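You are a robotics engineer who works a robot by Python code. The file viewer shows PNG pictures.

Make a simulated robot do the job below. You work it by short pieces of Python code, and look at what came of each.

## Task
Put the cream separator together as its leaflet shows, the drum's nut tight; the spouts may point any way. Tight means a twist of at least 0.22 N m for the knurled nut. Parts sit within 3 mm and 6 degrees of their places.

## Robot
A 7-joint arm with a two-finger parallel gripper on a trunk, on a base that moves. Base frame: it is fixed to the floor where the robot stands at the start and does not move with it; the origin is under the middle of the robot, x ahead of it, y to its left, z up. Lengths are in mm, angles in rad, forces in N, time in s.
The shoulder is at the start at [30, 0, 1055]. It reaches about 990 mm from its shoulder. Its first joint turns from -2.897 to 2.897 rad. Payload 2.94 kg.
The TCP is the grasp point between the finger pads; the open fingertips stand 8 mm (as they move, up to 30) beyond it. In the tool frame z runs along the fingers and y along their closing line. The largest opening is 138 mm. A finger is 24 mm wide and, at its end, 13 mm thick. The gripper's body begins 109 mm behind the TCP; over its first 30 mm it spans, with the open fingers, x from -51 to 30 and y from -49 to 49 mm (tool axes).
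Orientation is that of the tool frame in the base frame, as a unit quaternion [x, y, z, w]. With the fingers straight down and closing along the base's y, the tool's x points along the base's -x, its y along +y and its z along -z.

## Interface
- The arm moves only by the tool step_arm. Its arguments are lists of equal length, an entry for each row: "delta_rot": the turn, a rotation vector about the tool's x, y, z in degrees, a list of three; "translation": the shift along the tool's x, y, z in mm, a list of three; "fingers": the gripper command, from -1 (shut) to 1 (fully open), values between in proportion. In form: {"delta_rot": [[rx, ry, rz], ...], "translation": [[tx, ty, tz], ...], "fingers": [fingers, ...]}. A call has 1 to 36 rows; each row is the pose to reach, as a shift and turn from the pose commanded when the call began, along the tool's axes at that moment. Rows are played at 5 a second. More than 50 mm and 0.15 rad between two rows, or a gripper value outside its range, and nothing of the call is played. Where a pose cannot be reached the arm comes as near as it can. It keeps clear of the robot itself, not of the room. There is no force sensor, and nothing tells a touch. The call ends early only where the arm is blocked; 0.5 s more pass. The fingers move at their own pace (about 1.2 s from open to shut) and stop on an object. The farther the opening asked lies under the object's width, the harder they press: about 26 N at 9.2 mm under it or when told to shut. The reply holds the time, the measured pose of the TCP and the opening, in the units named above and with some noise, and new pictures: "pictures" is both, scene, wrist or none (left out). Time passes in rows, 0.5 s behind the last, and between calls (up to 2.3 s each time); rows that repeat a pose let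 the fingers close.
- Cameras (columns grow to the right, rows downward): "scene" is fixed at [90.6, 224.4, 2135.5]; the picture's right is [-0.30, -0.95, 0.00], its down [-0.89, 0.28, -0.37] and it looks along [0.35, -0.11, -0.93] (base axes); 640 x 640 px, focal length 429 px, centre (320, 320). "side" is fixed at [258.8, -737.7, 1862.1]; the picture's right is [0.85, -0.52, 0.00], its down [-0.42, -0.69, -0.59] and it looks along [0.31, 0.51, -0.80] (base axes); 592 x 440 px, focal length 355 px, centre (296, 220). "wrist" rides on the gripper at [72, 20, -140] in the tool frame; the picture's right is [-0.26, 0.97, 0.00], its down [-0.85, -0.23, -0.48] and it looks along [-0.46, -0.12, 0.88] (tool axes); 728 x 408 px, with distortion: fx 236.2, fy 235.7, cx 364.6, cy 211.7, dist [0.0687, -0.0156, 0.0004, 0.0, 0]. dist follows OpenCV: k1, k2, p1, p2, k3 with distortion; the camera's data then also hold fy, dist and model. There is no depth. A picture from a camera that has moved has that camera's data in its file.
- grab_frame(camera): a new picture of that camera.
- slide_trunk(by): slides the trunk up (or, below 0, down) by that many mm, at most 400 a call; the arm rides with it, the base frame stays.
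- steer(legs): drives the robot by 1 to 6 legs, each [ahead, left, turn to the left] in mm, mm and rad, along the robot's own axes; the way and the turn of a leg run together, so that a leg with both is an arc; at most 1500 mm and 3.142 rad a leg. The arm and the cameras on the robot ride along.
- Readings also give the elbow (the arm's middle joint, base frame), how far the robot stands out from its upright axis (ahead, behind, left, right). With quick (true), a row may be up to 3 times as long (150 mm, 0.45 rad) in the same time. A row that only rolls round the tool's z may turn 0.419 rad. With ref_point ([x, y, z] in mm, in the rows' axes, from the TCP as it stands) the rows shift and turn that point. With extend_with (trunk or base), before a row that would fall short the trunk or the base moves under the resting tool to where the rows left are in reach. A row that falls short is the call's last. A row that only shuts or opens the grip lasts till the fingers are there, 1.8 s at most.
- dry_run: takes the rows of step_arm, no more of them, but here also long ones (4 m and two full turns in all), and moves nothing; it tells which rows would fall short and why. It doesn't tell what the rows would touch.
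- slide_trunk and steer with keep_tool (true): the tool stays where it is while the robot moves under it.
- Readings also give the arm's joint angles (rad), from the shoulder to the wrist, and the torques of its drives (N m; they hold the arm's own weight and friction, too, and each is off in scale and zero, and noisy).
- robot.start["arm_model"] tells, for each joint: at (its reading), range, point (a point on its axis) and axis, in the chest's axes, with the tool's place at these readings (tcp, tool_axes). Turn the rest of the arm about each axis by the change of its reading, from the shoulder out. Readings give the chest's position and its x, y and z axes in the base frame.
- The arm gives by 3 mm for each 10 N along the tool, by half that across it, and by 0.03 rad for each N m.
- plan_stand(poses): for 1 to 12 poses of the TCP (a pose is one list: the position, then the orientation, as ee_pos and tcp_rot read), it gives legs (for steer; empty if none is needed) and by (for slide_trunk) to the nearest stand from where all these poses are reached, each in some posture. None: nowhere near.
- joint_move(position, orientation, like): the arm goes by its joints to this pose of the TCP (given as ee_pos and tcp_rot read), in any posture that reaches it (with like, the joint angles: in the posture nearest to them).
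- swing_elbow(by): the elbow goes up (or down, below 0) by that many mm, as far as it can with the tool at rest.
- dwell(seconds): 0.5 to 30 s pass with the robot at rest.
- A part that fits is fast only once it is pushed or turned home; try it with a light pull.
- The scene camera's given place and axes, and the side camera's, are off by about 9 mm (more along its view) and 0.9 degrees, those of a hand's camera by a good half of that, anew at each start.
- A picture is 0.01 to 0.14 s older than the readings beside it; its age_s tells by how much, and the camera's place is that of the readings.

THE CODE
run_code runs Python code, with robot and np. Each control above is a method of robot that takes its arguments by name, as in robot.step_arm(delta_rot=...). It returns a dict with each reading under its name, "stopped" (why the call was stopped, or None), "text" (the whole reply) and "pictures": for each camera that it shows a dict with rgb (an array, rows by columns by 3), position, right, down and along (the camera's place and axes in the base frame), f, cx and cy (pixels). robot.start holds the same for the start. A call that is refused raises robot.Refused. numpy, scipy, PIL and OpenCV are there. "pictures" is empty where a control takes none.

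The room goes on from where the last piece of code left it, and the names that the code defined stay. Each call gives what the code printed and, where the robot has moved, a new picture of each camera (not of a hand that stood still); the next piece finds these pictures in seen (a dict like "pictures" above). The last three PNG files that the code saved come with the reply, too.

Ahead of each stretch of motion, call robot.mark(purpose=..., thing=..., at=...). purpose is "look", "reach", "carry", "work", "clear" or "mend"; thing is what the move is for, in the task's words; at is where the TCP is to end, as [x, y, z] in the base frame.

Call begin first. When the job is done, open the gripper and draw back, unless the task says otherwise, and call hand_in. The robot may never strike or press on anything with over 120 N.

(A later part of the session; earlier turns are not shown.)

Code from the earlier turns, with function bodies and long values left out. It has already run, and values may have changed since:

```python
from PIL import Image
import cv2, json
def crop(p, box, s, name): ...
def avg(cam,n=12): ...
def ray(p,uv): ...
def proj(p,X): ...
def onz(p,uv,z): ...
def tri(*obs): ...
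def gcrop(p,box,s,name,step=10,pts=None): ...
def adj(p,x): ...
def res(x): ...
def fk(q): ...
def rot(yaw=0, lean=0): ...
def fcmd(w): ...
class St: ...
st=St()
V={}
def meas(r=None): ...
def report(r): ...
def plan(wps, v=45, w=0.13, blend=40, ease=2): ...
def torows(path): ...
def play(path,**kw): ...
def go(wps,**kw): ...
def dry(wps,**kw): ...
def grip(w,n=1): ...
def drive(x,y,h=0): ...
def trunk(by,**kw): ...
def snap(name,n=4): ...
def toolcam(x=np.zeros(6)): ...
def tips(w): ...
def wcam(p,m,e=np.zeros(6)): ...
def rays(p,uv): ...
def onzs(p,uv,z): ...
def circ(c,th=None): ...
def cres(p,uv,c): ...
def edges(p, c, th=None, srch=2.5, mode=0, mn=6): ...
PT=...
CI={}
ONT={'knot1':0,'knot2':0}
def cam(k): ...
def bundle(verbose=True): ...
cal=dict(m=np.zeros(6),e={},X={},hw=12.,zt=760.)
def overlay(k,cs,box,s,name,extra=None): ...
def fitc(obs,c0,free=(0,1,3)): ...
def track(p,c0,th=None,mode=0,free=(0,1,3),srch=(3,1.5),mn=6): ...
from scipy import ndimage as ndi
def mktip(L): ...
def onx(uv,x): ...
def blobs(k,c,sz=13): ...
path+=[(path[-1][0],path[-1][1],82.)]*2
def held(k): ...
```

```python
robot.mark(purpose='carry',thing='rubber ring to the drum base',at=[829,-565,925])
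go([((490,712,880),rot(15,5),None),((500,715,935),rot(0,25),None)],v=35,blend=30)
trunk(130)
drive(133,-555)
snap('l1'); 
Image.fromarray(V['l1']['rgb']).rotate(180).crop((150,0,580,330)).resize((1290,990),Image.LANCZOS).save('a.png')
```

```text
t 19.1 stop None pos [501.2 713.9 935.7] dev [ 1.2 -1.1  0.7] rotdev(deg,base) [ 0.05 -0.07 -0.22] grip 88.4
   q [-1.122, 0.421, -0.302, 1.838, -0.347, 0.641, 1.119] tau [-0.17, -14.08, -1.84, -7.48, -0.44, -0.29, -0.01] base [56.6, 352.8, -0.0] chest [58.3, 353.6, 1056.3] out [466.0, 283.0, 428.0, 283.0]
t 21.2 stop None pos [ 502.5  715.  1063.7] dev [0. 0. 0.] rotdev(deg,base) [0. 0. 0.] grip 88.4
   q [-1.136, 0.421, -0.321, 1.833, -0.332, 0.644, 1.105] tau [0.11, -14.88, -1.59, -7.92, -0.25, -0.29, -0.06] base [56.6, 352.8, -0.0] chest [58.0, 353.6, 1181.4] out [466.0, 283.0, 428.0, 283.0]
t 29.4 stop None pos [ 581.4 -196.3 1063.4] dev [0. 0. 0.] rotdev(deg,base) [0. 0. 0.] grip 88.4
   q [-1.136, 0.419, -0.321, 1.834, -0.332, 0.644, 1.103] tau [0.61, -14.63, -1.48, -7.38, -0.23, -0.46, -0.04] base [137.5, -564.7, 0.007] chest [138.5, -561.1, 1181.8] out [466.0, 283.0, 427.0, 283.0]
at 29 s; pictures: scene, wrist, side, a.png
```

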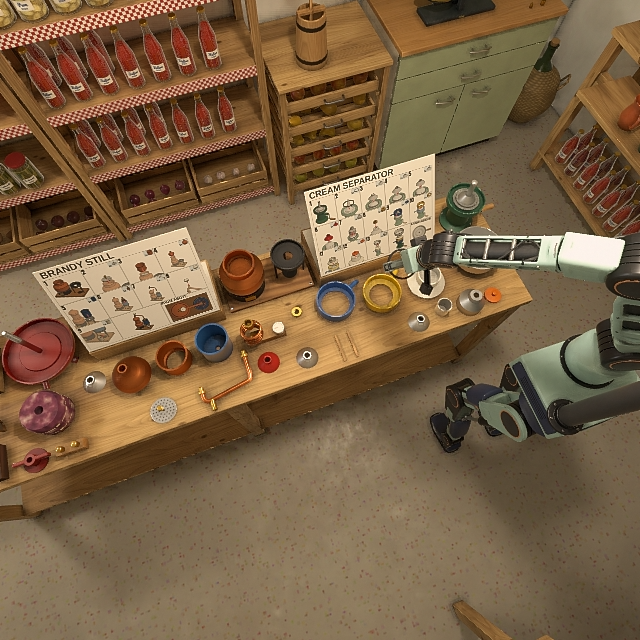

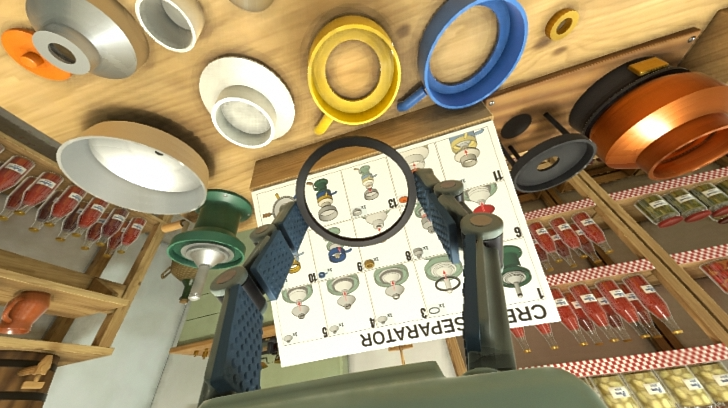

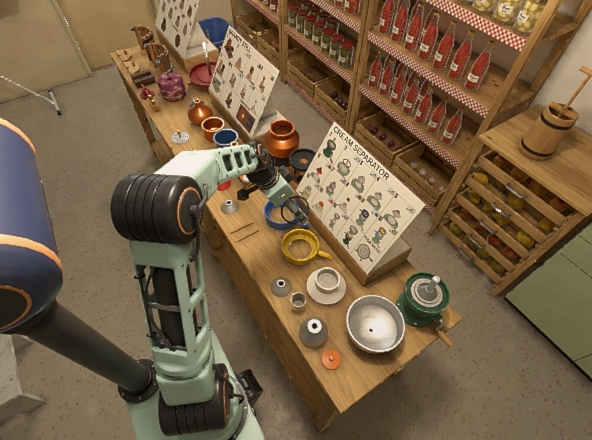

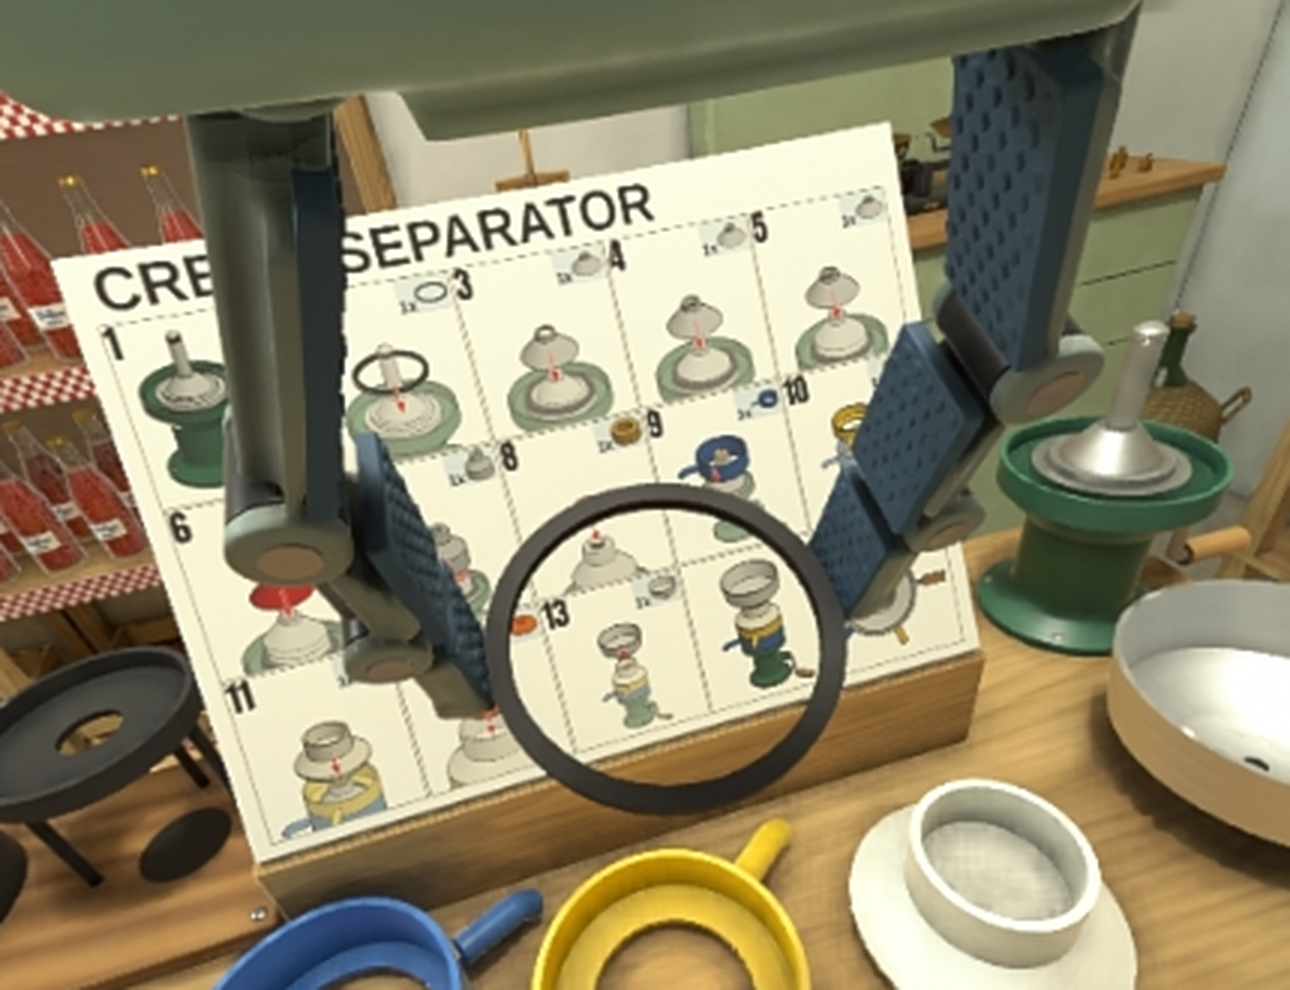

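```python
wp=[((620,-500,1065),rot(0,12),None),((826,-565,1030),rot(0,0),None)]
dry(wp,blend=150)
go(wp,blend=150,v=42)
snap('s1')
gcrop(V['s1'],(270,70,450,250),6,'a.png')
gcrop(V['l1'],(155,180,265,310),8,'b.png')
```

```text
every row is in reach
t 32.7 stop None pos [ 822.5 -567.1 1030.5] dev [-3.5 -2.1  0.5] rotdev(deg,base) [-0.11 -0.   -0.11] grip 88.4
   q [-0.089, 0.939, -0.236, 0.932, 0.195, 1.288, -0.098] tau [-0.3, -21.78, -1.88, -7.93, 0.01, -0.07, -0.03] base [137.5, -564.5, 0.007] chest [138.2, -560.7, 1181.8] out [735.0, 283.0, 283.0, 283.0]
at 33 s; pictures: scene, wrist, side, a.png, b.png
```

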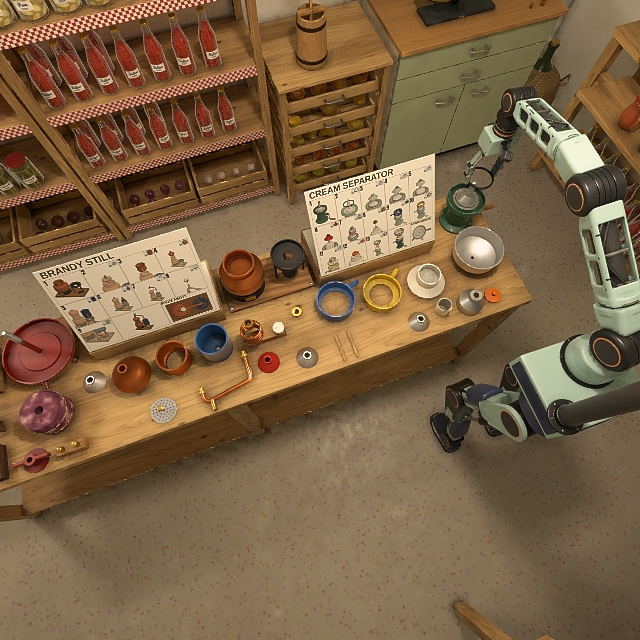

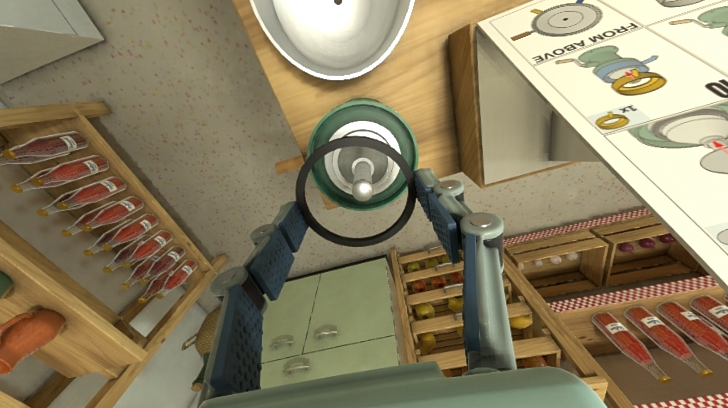

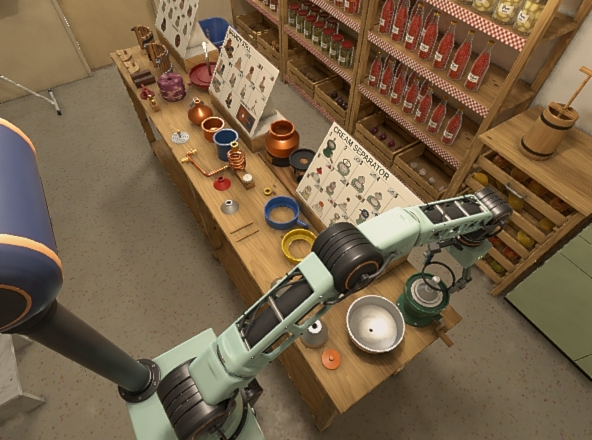

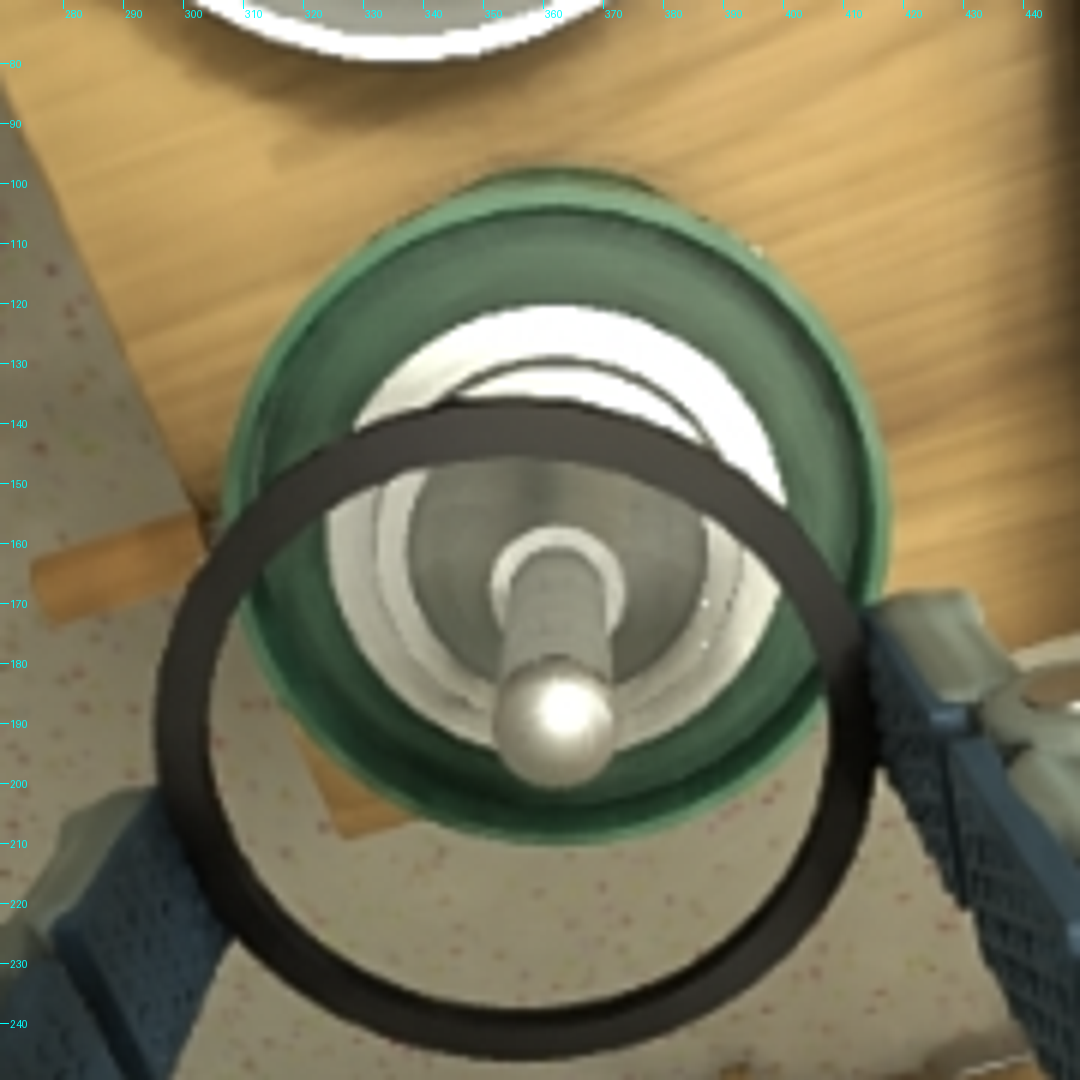

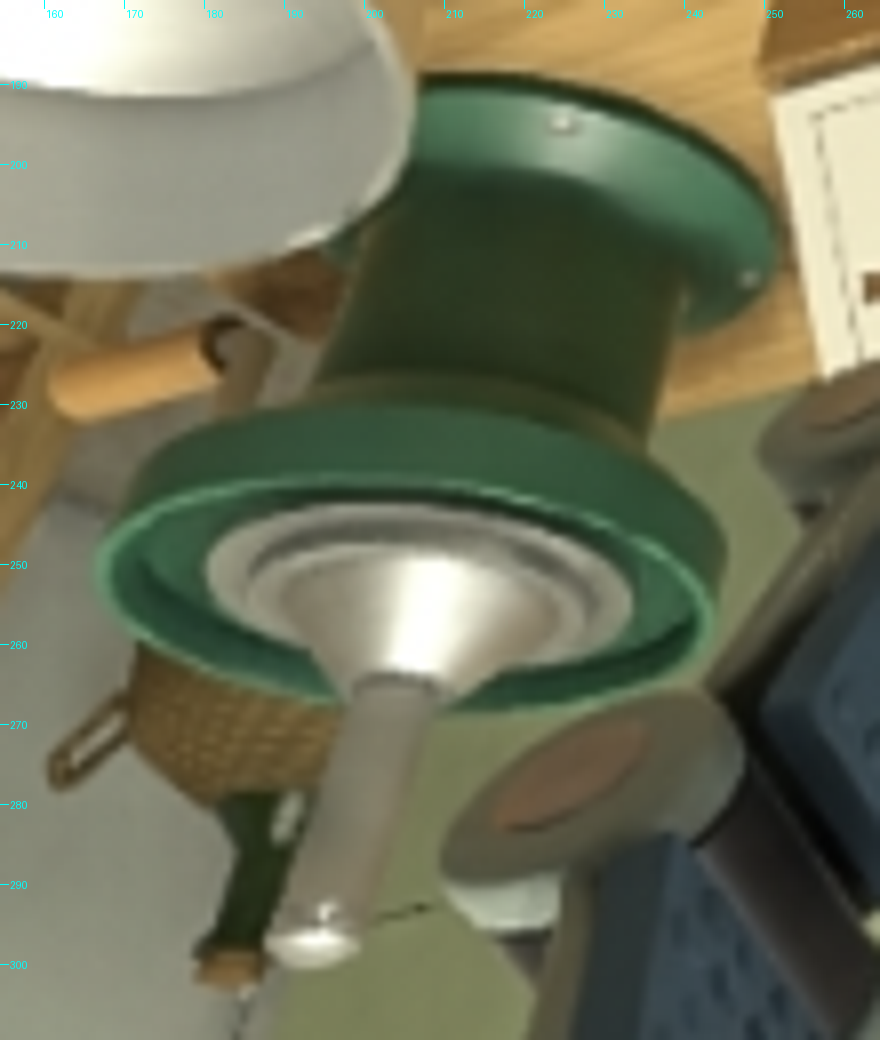

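```python
print(tri((cam('s1'),(362.3,157.8)),(cam('l1'),(207,252.6))), tri((cam('s1'),(362,190.5)),(cam('l1'),(193.6,297))), tri((cam('s1'),(362.5,168)),(cam('l1'),(203.5,265.5))), tri((cam('s1'),(362,156)),(cam('l1'),(205,253.5))))
print(tri((cam('s1'),(338,1)),(cam('l1'),(158.7,152.3))))
def fitman(obs,c0,free=(0,1,2,3)): return fitc([(cam(k),np.array(uv,float)) for k,uv in obs],c0,free)
a=lambda L:[(270+x/6-.5,70+y/6-.5) for x,y in L]
b=lambda L:[(155+x/8-.5,180+y/8-.5) for x,y in L]
M={'plate':(a([(556,305),(327,530),(360,420),(700,358),(787,500),(740,670),(400,700)]),b([(206,565),(400,503),(633,605),(560,660),(280,632)])),
'rim':(a([(890,520),(560,845),(225,510),(330,280),(790,280),(760,760),(320,740)]),b([(96,565),(400,470),(715,620),(520,716),(250,693)])),
'boss':(a([(556,362),(378,530),(690,425),(742,560),(440,670)]),b([(247,592),(400,541),(587,620)])),
'cone0':(a([(408,540),(707,540),(460,655),(660,650)]),b([(283,605),(400,556),(560,615)])),
'cone1':(a([(556,526),(491,590),(626,590)]),b([(345,690),(400,672),(455,695)]))}
for n,(u1,u2) in M.items():
    c,e=fitman([('s1',u1),('l1',u2)],[829,-565,890,40]); print(n,c,e)
    CI[n]=dict(c=c,obs={})
overlay('s1',[CI[n]['c'] for n in M],(295,90,430,220),8,'a.png'); overlay('l1',[CI[n]['c'] for n in M],(160,220,255,305),11,'b.png')
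```

```text
(array([ 826.86, -564.46,  884.01]), array([0.75, 0.75])) (array([ 830.8 , -565.51,  972.84]), array([0.69, 0.69])) (array([ 830.16, -565.44,  911.16]), array([0.24, 0.24])) (array([ 823.28, -564.14,  887.97]), array([0.35, 0.35]))
(array([ 659.72, -550.95,  767.97]), array([0.1, 0.1]))
plate [ 831.17 -565.93  883.82   46.61] 0.5300802102299184
rim [ 830.75 -565.37  887.25   66.07] 0.9042620184897752
boss [ 829.33 -564.55  889.78   35.84] 0.6215091484800547
cone0 [ 828.86 -565.42  890.46   29.54] 0.8678446841353525
cone1 [ 834.12 -566.67  899.31   13.17] 1.9058067531627987
at 33 s; pictures: a.png, b.png
```

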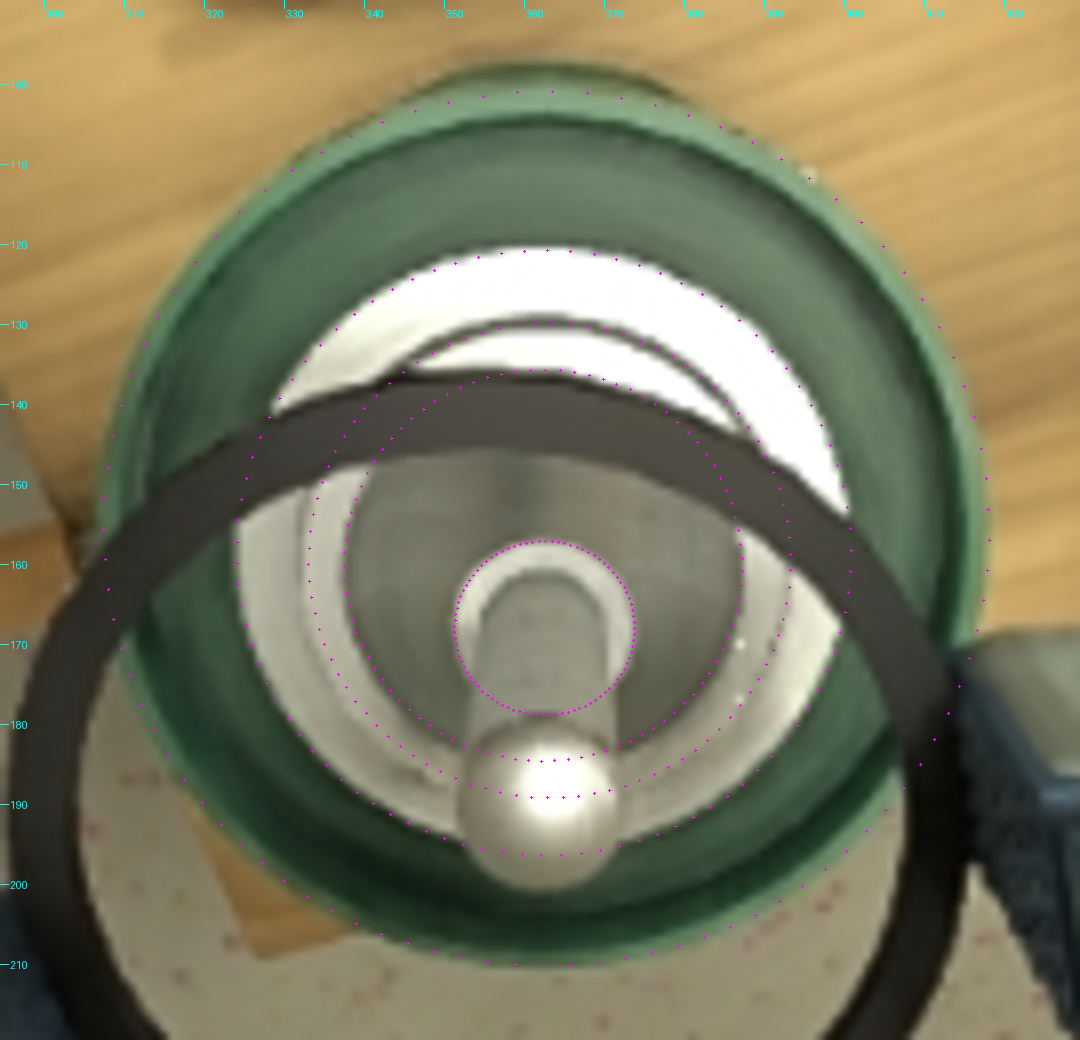

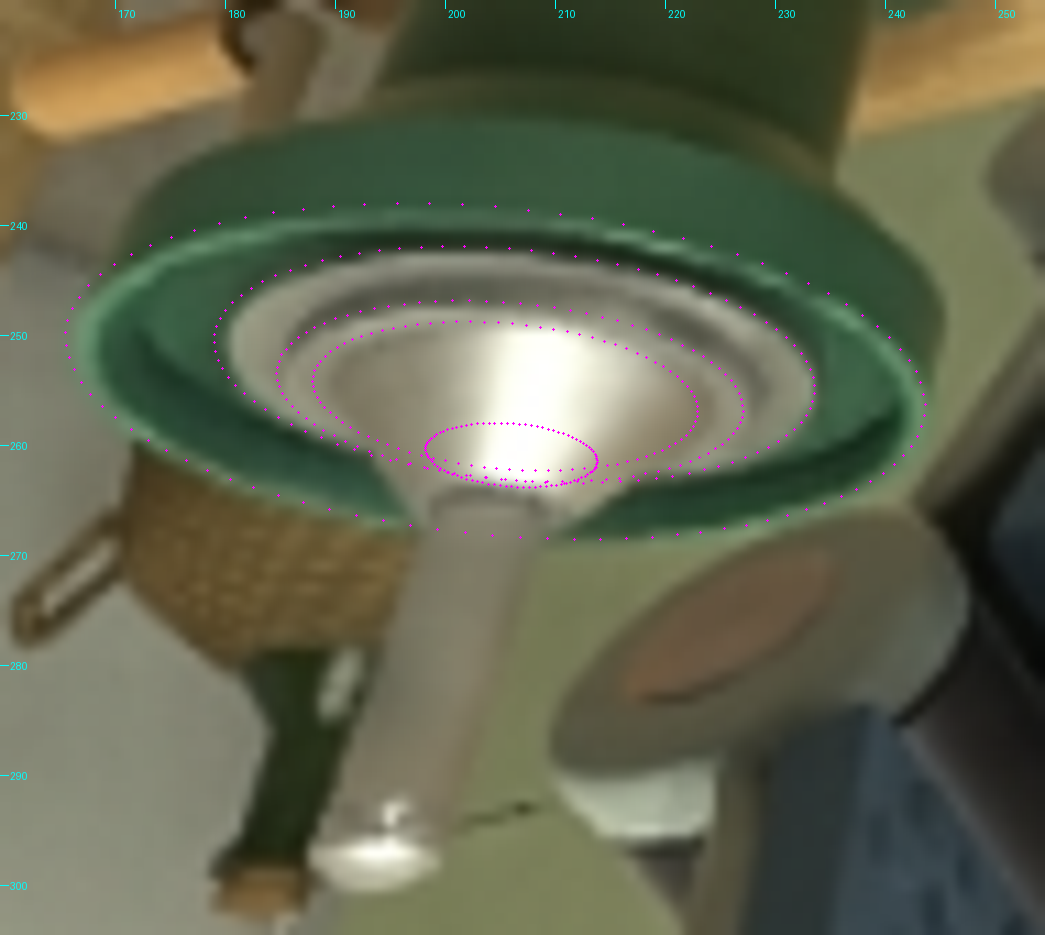

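```python
def hide(k,uv,mask): 
    return uv[~mask[uv[:,1].round().astype(int),uv[:,0].round().astype(int)]]
def ringmask(k,cx=3.4):
    m=np.zeros((408,728),np.uint8); q=held(k)
    cv2.fillPoly(m,[proj(q,circ([cx,0.2,23,47.5])).round().astype(np.int32)],1); cv2.fillPoly(m,[proj(q,circ([cx,0.2,23,34.5])).round().astype(np.int32)],0); return m>0
del CI['cone0'], CI['cone1'], CI['boss']
mk=ringmask('s1')
CI['plate']['obs']['s1']=hide('s1',edges(cam('s1'),CI['plate']['c'],np.r_[25:336:5],2,-1),mk)
CI['plate']['obs']['l1']=edges(cam('l1'),CI['plate']['c'],np.r_[30:250:5],2,-1)
CI['rim']['c'][3]=64.3
CI['rim']['obs']['s1']=hide('s1',edges(cam('s1'),CI['rim']['c'],np.r_[-50:50:5],2,2,1),mk)
CI['rim']['obs']['l1']=edges(cam('l1'),CI['rim']['c'],np.r_[30:270:5],2,2,1)
CI['rim']['ax']='plate'
del PT['spindle']
PT['bowlhole']['l1']=(158.7,152.3); PT['bowlhole']['s1']=(337.7,0.8)
gcrop(V['l1'],(0,0,320,160),4,'a.png'); gcrop(V['l1'],(290,0,720,160),3,'b.png')
print({n:{k:len(u) for k,u in CI[n]['obs'].items()} for n in CI})
for n in('hood','float','nut','screw','knot1','knot2','cup'): print(n,proj(cam('l1'),cal['X'][n]))
```

```text
{'dCbot': {'r1': 39, 'r2': 40, 'r3': 36, 'r4': 34}, 'dChole': {'r1': 72, 'r2': 72, 'r3': 72, 'r4': 72}, 'plate': {'s1': 45, 'l1': 44}, 'rim': {'s1': 11, 'l1': 48}}
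hood [[60.54 51.23]]
float [[28.36 60.08]]
nut [[562.79  23.55]]
screw [[491.36 101.27]]
knot1 [[401.31  30.14]]
knot2 [[558.36  49.27]]
cup [[165.26  21.76]]
at 33 s; pictures: a.png, b.png
```

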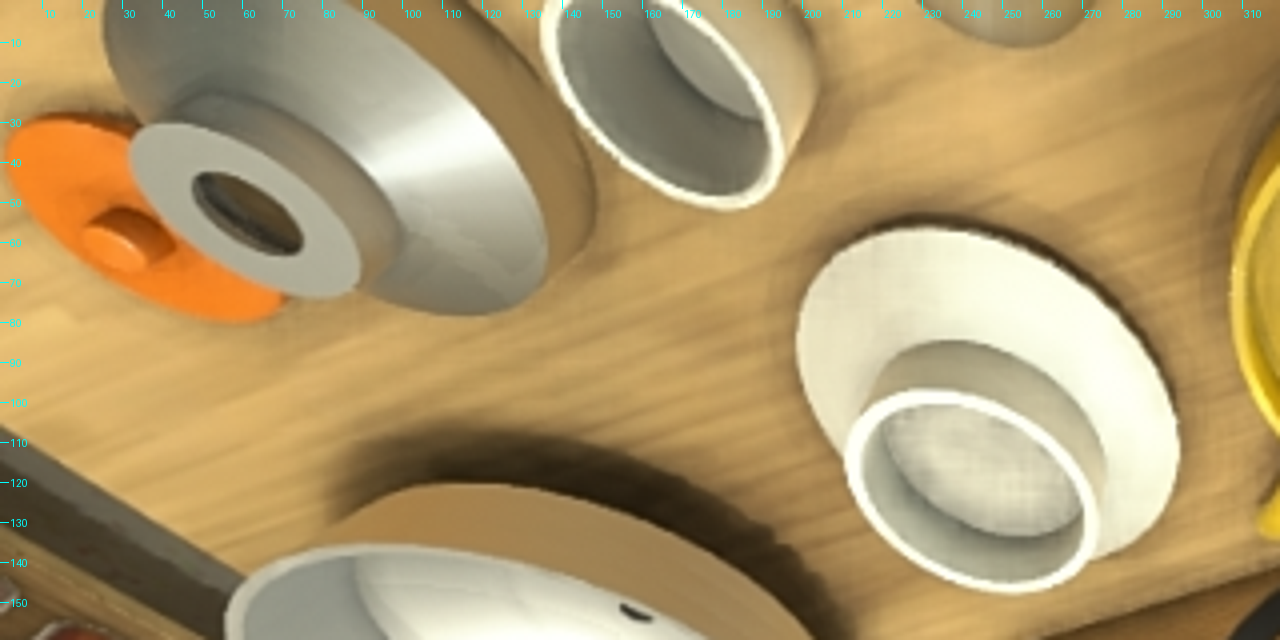

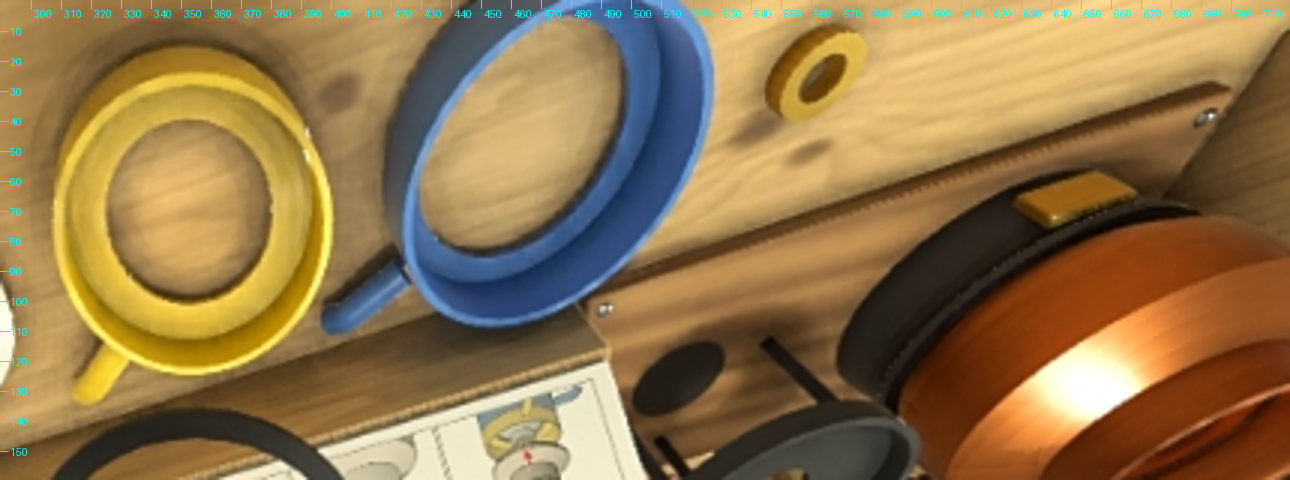

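```python
PT['hood']['l1']=(61.6,52.9); PT['float']['l1']=(28.3,60.3); PT['nut']['l1']=(564.4,24.2); PT['screw']['l1']=(491.0,102.7); PT['knot1']['l1']=(402,30.5); PT['knot2']['l1']=(559.3,50.2)
del PT['bowlhole']['l1']
PT['screw2']={'l1':(691.3,38.9),'start':(696.5,245.9)}
bundle(False)
for k in('l1','s1'): print(k,cam(k)['T'],V[k]['cmd'][0],cal['e'][k][:3],np.degrees(cal['e'][k][3:]))
for n in('hood','float','nut','discA','discB','red','bowlhole'): print(n,cal['X'][n])
AX=CI['plate']['c'][:2].copy()
off=cam('s1')['T']-st.p; print('off',off)
tgt=np.r_[AX+[3.4,-.2],923]-off; print(tgt)
```

```text
cost 45.527154660158864 mount [2.26 5.13 4.42] [-0.17 -0.45 -0.12] sd [0.39 0.33 0.4 ] [0.09 0.12 0.07] hw 11.680563942515 zt 756.395505889084 1.211792903143955
  dCbot [619.69 810.26 756.79  37.2 ] [1.27 0.62 1.2  0.23]
  dChole [619.7  810.23 786.99   9.6 ] [1.27 0.62 1.07 0.09]
  plate [ 830.63 -565.51  885.     46.19] [0.87 0.75 1.24 0.22]
  rim [ 830.63 -565.51  888.92   63.99] [0.88 0.75 1.2  0.26]
{'f102': [0.0, -0.6, -0.2, 0.6, -0.1, -0.0, 0.8, 0.7]}
l1 [ 581.2  -197.57 1063.39] [ 581.4 -196.3 1063.4] [-0.57 -0.44 -0.47] [-0.04  0.02 -0.02]
s1 [ 823.18 -567.06 1031.06] [ 826. -565. 1030.] [0.35 0.37 0.03] [ 0.02 -0.    0.01]
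hood [ 498.91 -467.03  833.11]
float [ 502.59 -557.47  781.11]
nut [648.1  114.76 771.51]
discA [ 491.33 -274.95  784.06]
discB [485.33 127.19 787.56]
red [508.39 253.92 793.75]
bowlhole [ 659.87 -551.09  767.41]
off [-2.82 -2.06  1.06]
[ 836.85 -563.65  921.94]
at 33 s; pictures: none, as the robot has not moved
```

```python
go([((tgt[0],tgt[1],1000),None,None),(tgt,None,None)],v=25,blend=15)
snap('s2')
gcrop(V['s2'],(260,90,460,280),5.5,'a.png')
```

```text
t 34.6 stop None pos [ 835.2 -565.1  921.9] dev [-1.65 -1.45 -0.04] rotdev(deg,base) [-0.11 -0.11 -0.11] grip 88.4
   q [-0.094, 1.11, -0.246, 0.925, 0.243, 1.131, -0.113] tau [-0.45, -22.22, -1.72, -7.39, 0.05, -0.1, 0.04] base [137.5, -564.5, 0.007] chest [138.6, -560.1, 1182.9] out [747.0, 283.0, 283.0, 283.0]
at 35 s; pictures: scene, wrist, side, a.png
```

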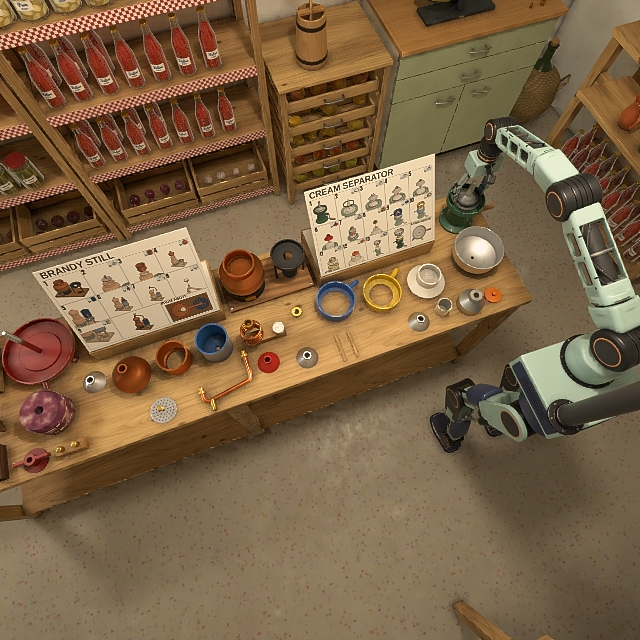

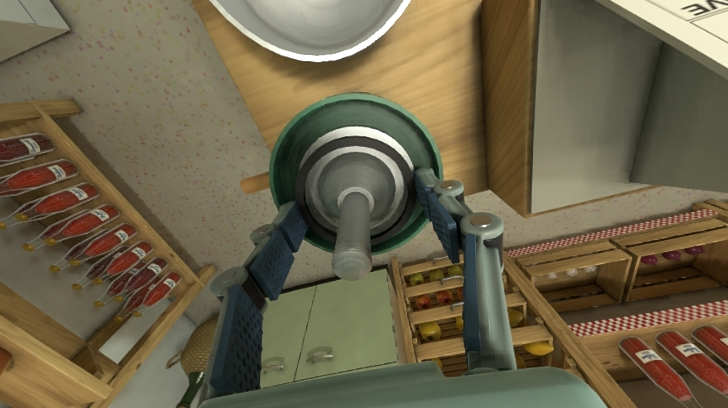

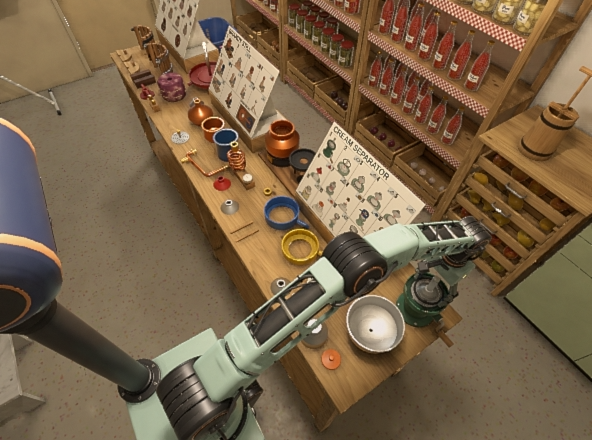

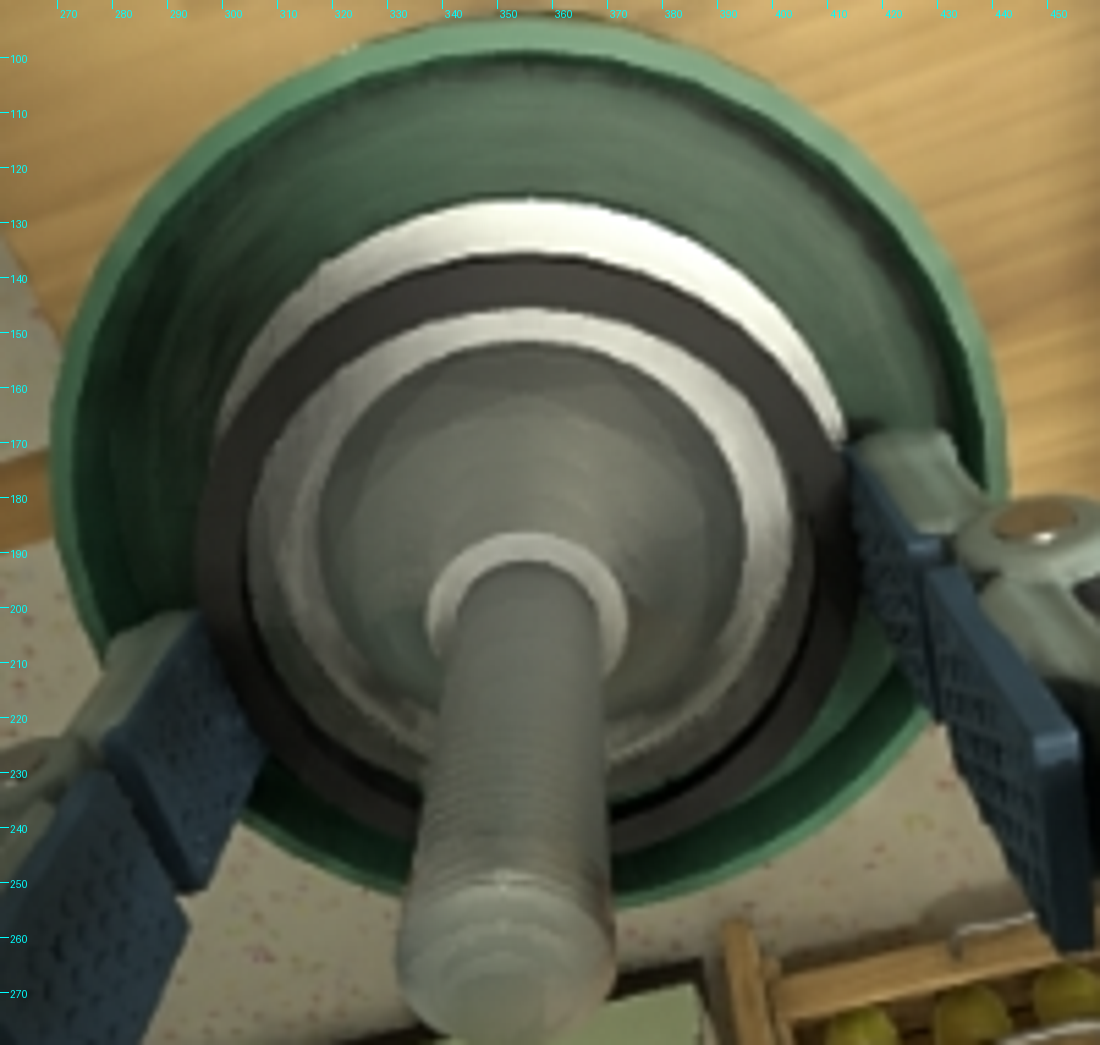

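```python
p=cam('s2'); print(p['T'])
near=np.r_[60:300:5]
out={}
for nm,c0,th,md in (('cone0',[*AX,891,29.5],near,1),('cone1',[*AX,911,12.5],np.r_[90:290:5],-1),('plate',[*AX,885,46.2],np.r_[130:260:4],-1),('rimin',[*AX,889,62],np.r_[120:260:4],1)):
    c,uv,e=track(p,c0,th,md,srch=(4,2),mn=3); print(nm,c,len(uv),e); out[nm]=(c,uv)
    c,uv1,e=track(cam('s1'),c0,np.r_[50:100:4,260:310:4] if nm=='cone0' else th,md,srch=(2,1.5),mn=3); print('   s1',c,len(uv1),e); out[nm]+=(uv1,)
q=held('s2')
for z in (20.5,21.5):
  print('ring top inner',track(q,[3.4,0.2,z,37.5],np.r_[-80:81:5],mode=-1,srch=(3,2))[::2],'bottom outer',track(q,[3.4,0.2,z+4,44.2],np.r_[-60:61:5],mode=1,srch=(3,2))[::2])
print('ring centre in base',p['T']+p['RT']@[3.4,.2,23])
for nm in ('cone0','cone1'): CI[nm]=dict(c=out[nm][0],obs={'s2':out[nm][1],'s1':out[nm][2]},ax='plate')
CI['plate']['obs']['s2']=out['plate'][1]
bundle(False); p=cam('s2'); print(p['T'],'ring centre in base',p['T']+p['RT']@[3.4,.2,23])
```

```text
[ 835.88 -564.99  922.22]
cone0 [ 830.63 -564.45  891.     29.83] 47 0.12103327320597423
   s1 [ 831.04 -565.54  891.     29.86] 24 0.14211570399112075
cone1 [ 831.51 -564.69  911.     12.67] 40 0.12095439402433995
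   s1 [ 830.82 -565.48  911.     12.52] 40 0.09241362574929725
plate [ 831.22 -564.56  885.     46.31] 31 0.3175922659774459
   s1 [ 830.64 -565.46  885.     46.24] 28 0.11162313293282147
rimin [ 830.99 -564.57  889.     62.95] 35 0.12706237518206437
   s1 [ 830.78 -565.61  889.     63.17] 33 0.13079081883128657
ring top inner (array([ 4.59,  0.45, 20.5 , 37.09]), np.float64(0.4501896389275364)) bottom outer (array([ 3.33,  0.17, 24.5 , 43.9 ]), np.float64(0.11123822474458513))
ring top inner (array([ 4.17,  0.29, 21.5 , 37.3 ]), np.float64(0.44731642062237215)) bottom outer (array([ 2.92,  0.02, 25.5 , 44.15]), np.float64(0.11481689696324372))
ring centre in base [ 832.51 -564.84  899.22]
cost 51.54222122563707 mount [2.31 4.98 4.41] [-0.21 -0.47 -0.14] sd [0.36 0.3  0.39] [0.08 0.11 0.06] hw 11.683164113480538 zt 756.5663560480377 1.1943486150284532
  dCbot [619.52 810.28 756.96  37.18] [1.25 0.62 1.18 0.23]
  dChole [619.53 810.24 787.14   9.59] [1.25 0.62 1.05 0.09]
  plate [ 830.89 -565.06  884.9    46.21] [0.64 0.53 1.07 0.21]
  rim [ 830.88 -565.06  888.81   63.98] [0.65 0.54 1.04 0.25]
  cone0 [ 830.89 -565.08  890.09   30.07] [0.65 0.53 1.12 0.15]
  cone1 [ 830.88 -565.05  911.78   12.57] [0.65 0.53 1.   0.11]
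{'f102': [0.0, -0.6, -0.2, 0.6, -0.1, -0.0, 0.8, 0.7]}
[ 835.64 -565.44  922.32] ring centre in base [ 832.28 -565.29  899.32]
at 35 s; pictures: none, as the robot has not moved
```

```python
t=st.p+[-1.5,0.2,0]
go([(t+[0,0,-4],None,None),(t+[0,0,-13.2],None,None)],v=4,blend=1,ease=1)
snap('s3')
gcrop(V['s3'],(260,90,460,280),5.5,'a.png')
p=cam('s3'); print(p['T'])
for nm,th,md in (('cone0',near,1),('cone1',np.r_[90:290:5],-1)):
    c,uv,e=track(p,CI[nm]['c'],th,md,srch=(4,2),mn=3); print(nm,c,len(uv),e)
q=held('s3'); print(track(q,[3.2,0.2,25,44.2],np.r_[-60:61:5],mode=1,srch=(3,2))[::2],p['T']+p['RT']@[3.2,.2,25])
```

```text
t 35.8 stop None pos [ 833.8 -562.7  912.7] dev [-1.55  0.75  3.96] rotdev(deg,base) [ 0.11 -0.11 -0.  ] grip 88.4
   q [-0.093, 1.117, -0.241, 0.937, 0.244, 1.108, -0.117] tau [0.17, -19.19, -1.37, -6.71, 0.01, -0.19, 0.07] base [137.5, -564.5, 0.007] chest [138.7, -560.6, 1183.0] out [745.0, 283.0, 283.0, 283.0]
[ 834.15 -562.98  913.3 ]
cone0 [ 831.13 -563.71  890.09   30.  ] 48 0.11165549289338987
cone1 [ 831.32 -563.75  911.78   12.55] 40 0.13943905716799648
(array([ 2.82, -0.03, 25.  , 44.33]), np.float64(0.2082230235813483)) [ 830.97 -562.73  888.3 ]
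at 36 s; pictures: scene, wrist, side, a.png
```

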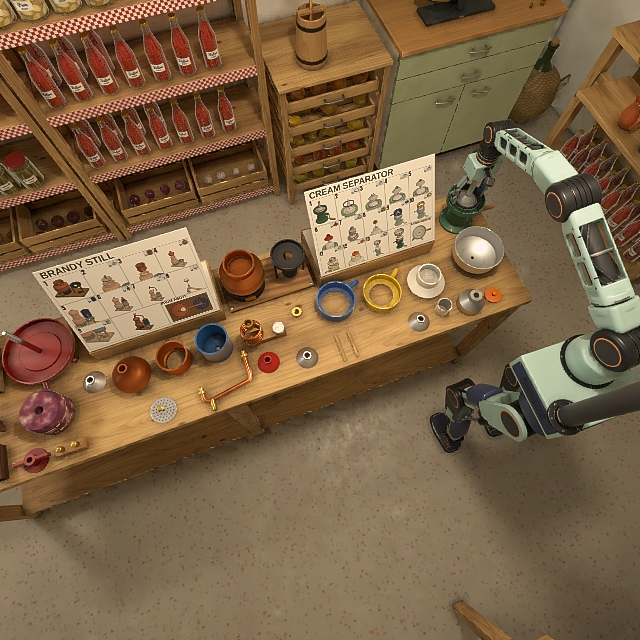

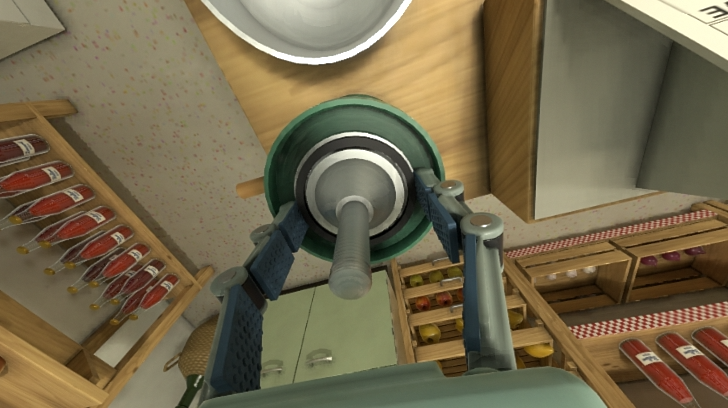

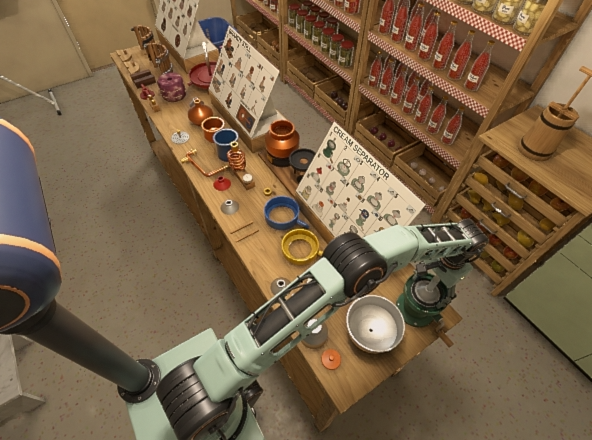

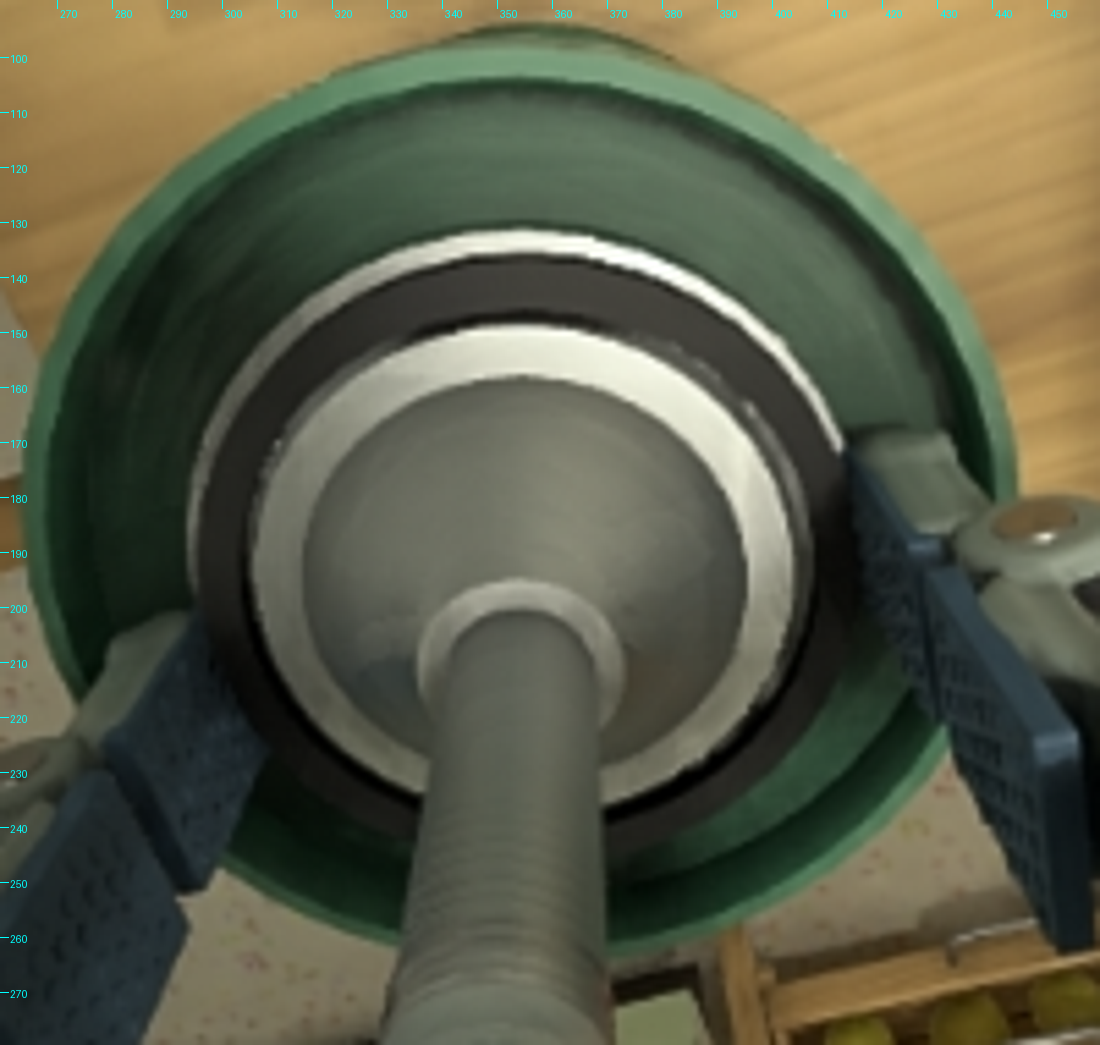

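```python
robot.mark(purpose='clear',thing='rubber ring',at=[834,-564,1015])
p0=st.p.copy()
path=[(p0+[0,0,2],st.R,96.),(p0+[0,0,3],st.R,96.)]
def chain(path,wps,**kw):
    s=(st.p,st.R,st.w); st.p,st.R,st.w=path[-1]; out=path+plan(wps,**kw); st.p,st.R,st.w=s; return out
path=chain(path,[(p0+[0,0,30],None,96),((p0[0],p0[1],1018),None,80)],v=[15,35],blend=5)
play(path)
snap('s4'); gcrop(V['s4'],(290,90,440,230),7,'a.png')
robot.mark(purpose='reach',thing='first grey disc',at=[491,-275,808])
go([((690,-520,1020),rot(10),65),((510,-295,920),rot(30),50),((493,-274,850),rot(35),46)],blend=90)
snap('a1'); gcrop(V['a1'],(280,100,440,240),7,'b.png')
```

```text
t 38.3 stop None pos [ 833.2 -564.4 1018.1] dev [-2.15 -0.95  0.1 ] rotdev(deg,base) [-0.34 -0.23  0.  ] grip 79.5
   q [-0.094, 0.99, -0.253, 0.874, 0.213, 1.293, -0.096] tau [-0.14, -22.02, -1.71, -7.84, 0.04, -0.08, -0.01] base [137.5, -564.5, 0.007] chest [138.3, -560.9, 1182.8] out [745.0, 283.0, 283.0, 283.0]
t 41.9 stop None pos [ 491.7 -273.6  848.7] dev [-1.3  0.4 -1.3] rotdev(deg,base) [-0.11 -0.03 -0.2 ] grip 45.5
   q [-0.766, 0.723, -0.056, 2.018, 0.087, 0.403, 0.045] tau [-0.24, -15.43, -0.48, -3.82, 0.08, -0.05, 0.02] base [137.5, -564.5, 0.007] chest [138.9, -560.3, 1182.2] out [408.0, 283.0, 341.0, 283.0]
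at 42 s; pictures: scene, wrist, side, a.png, b.png
```

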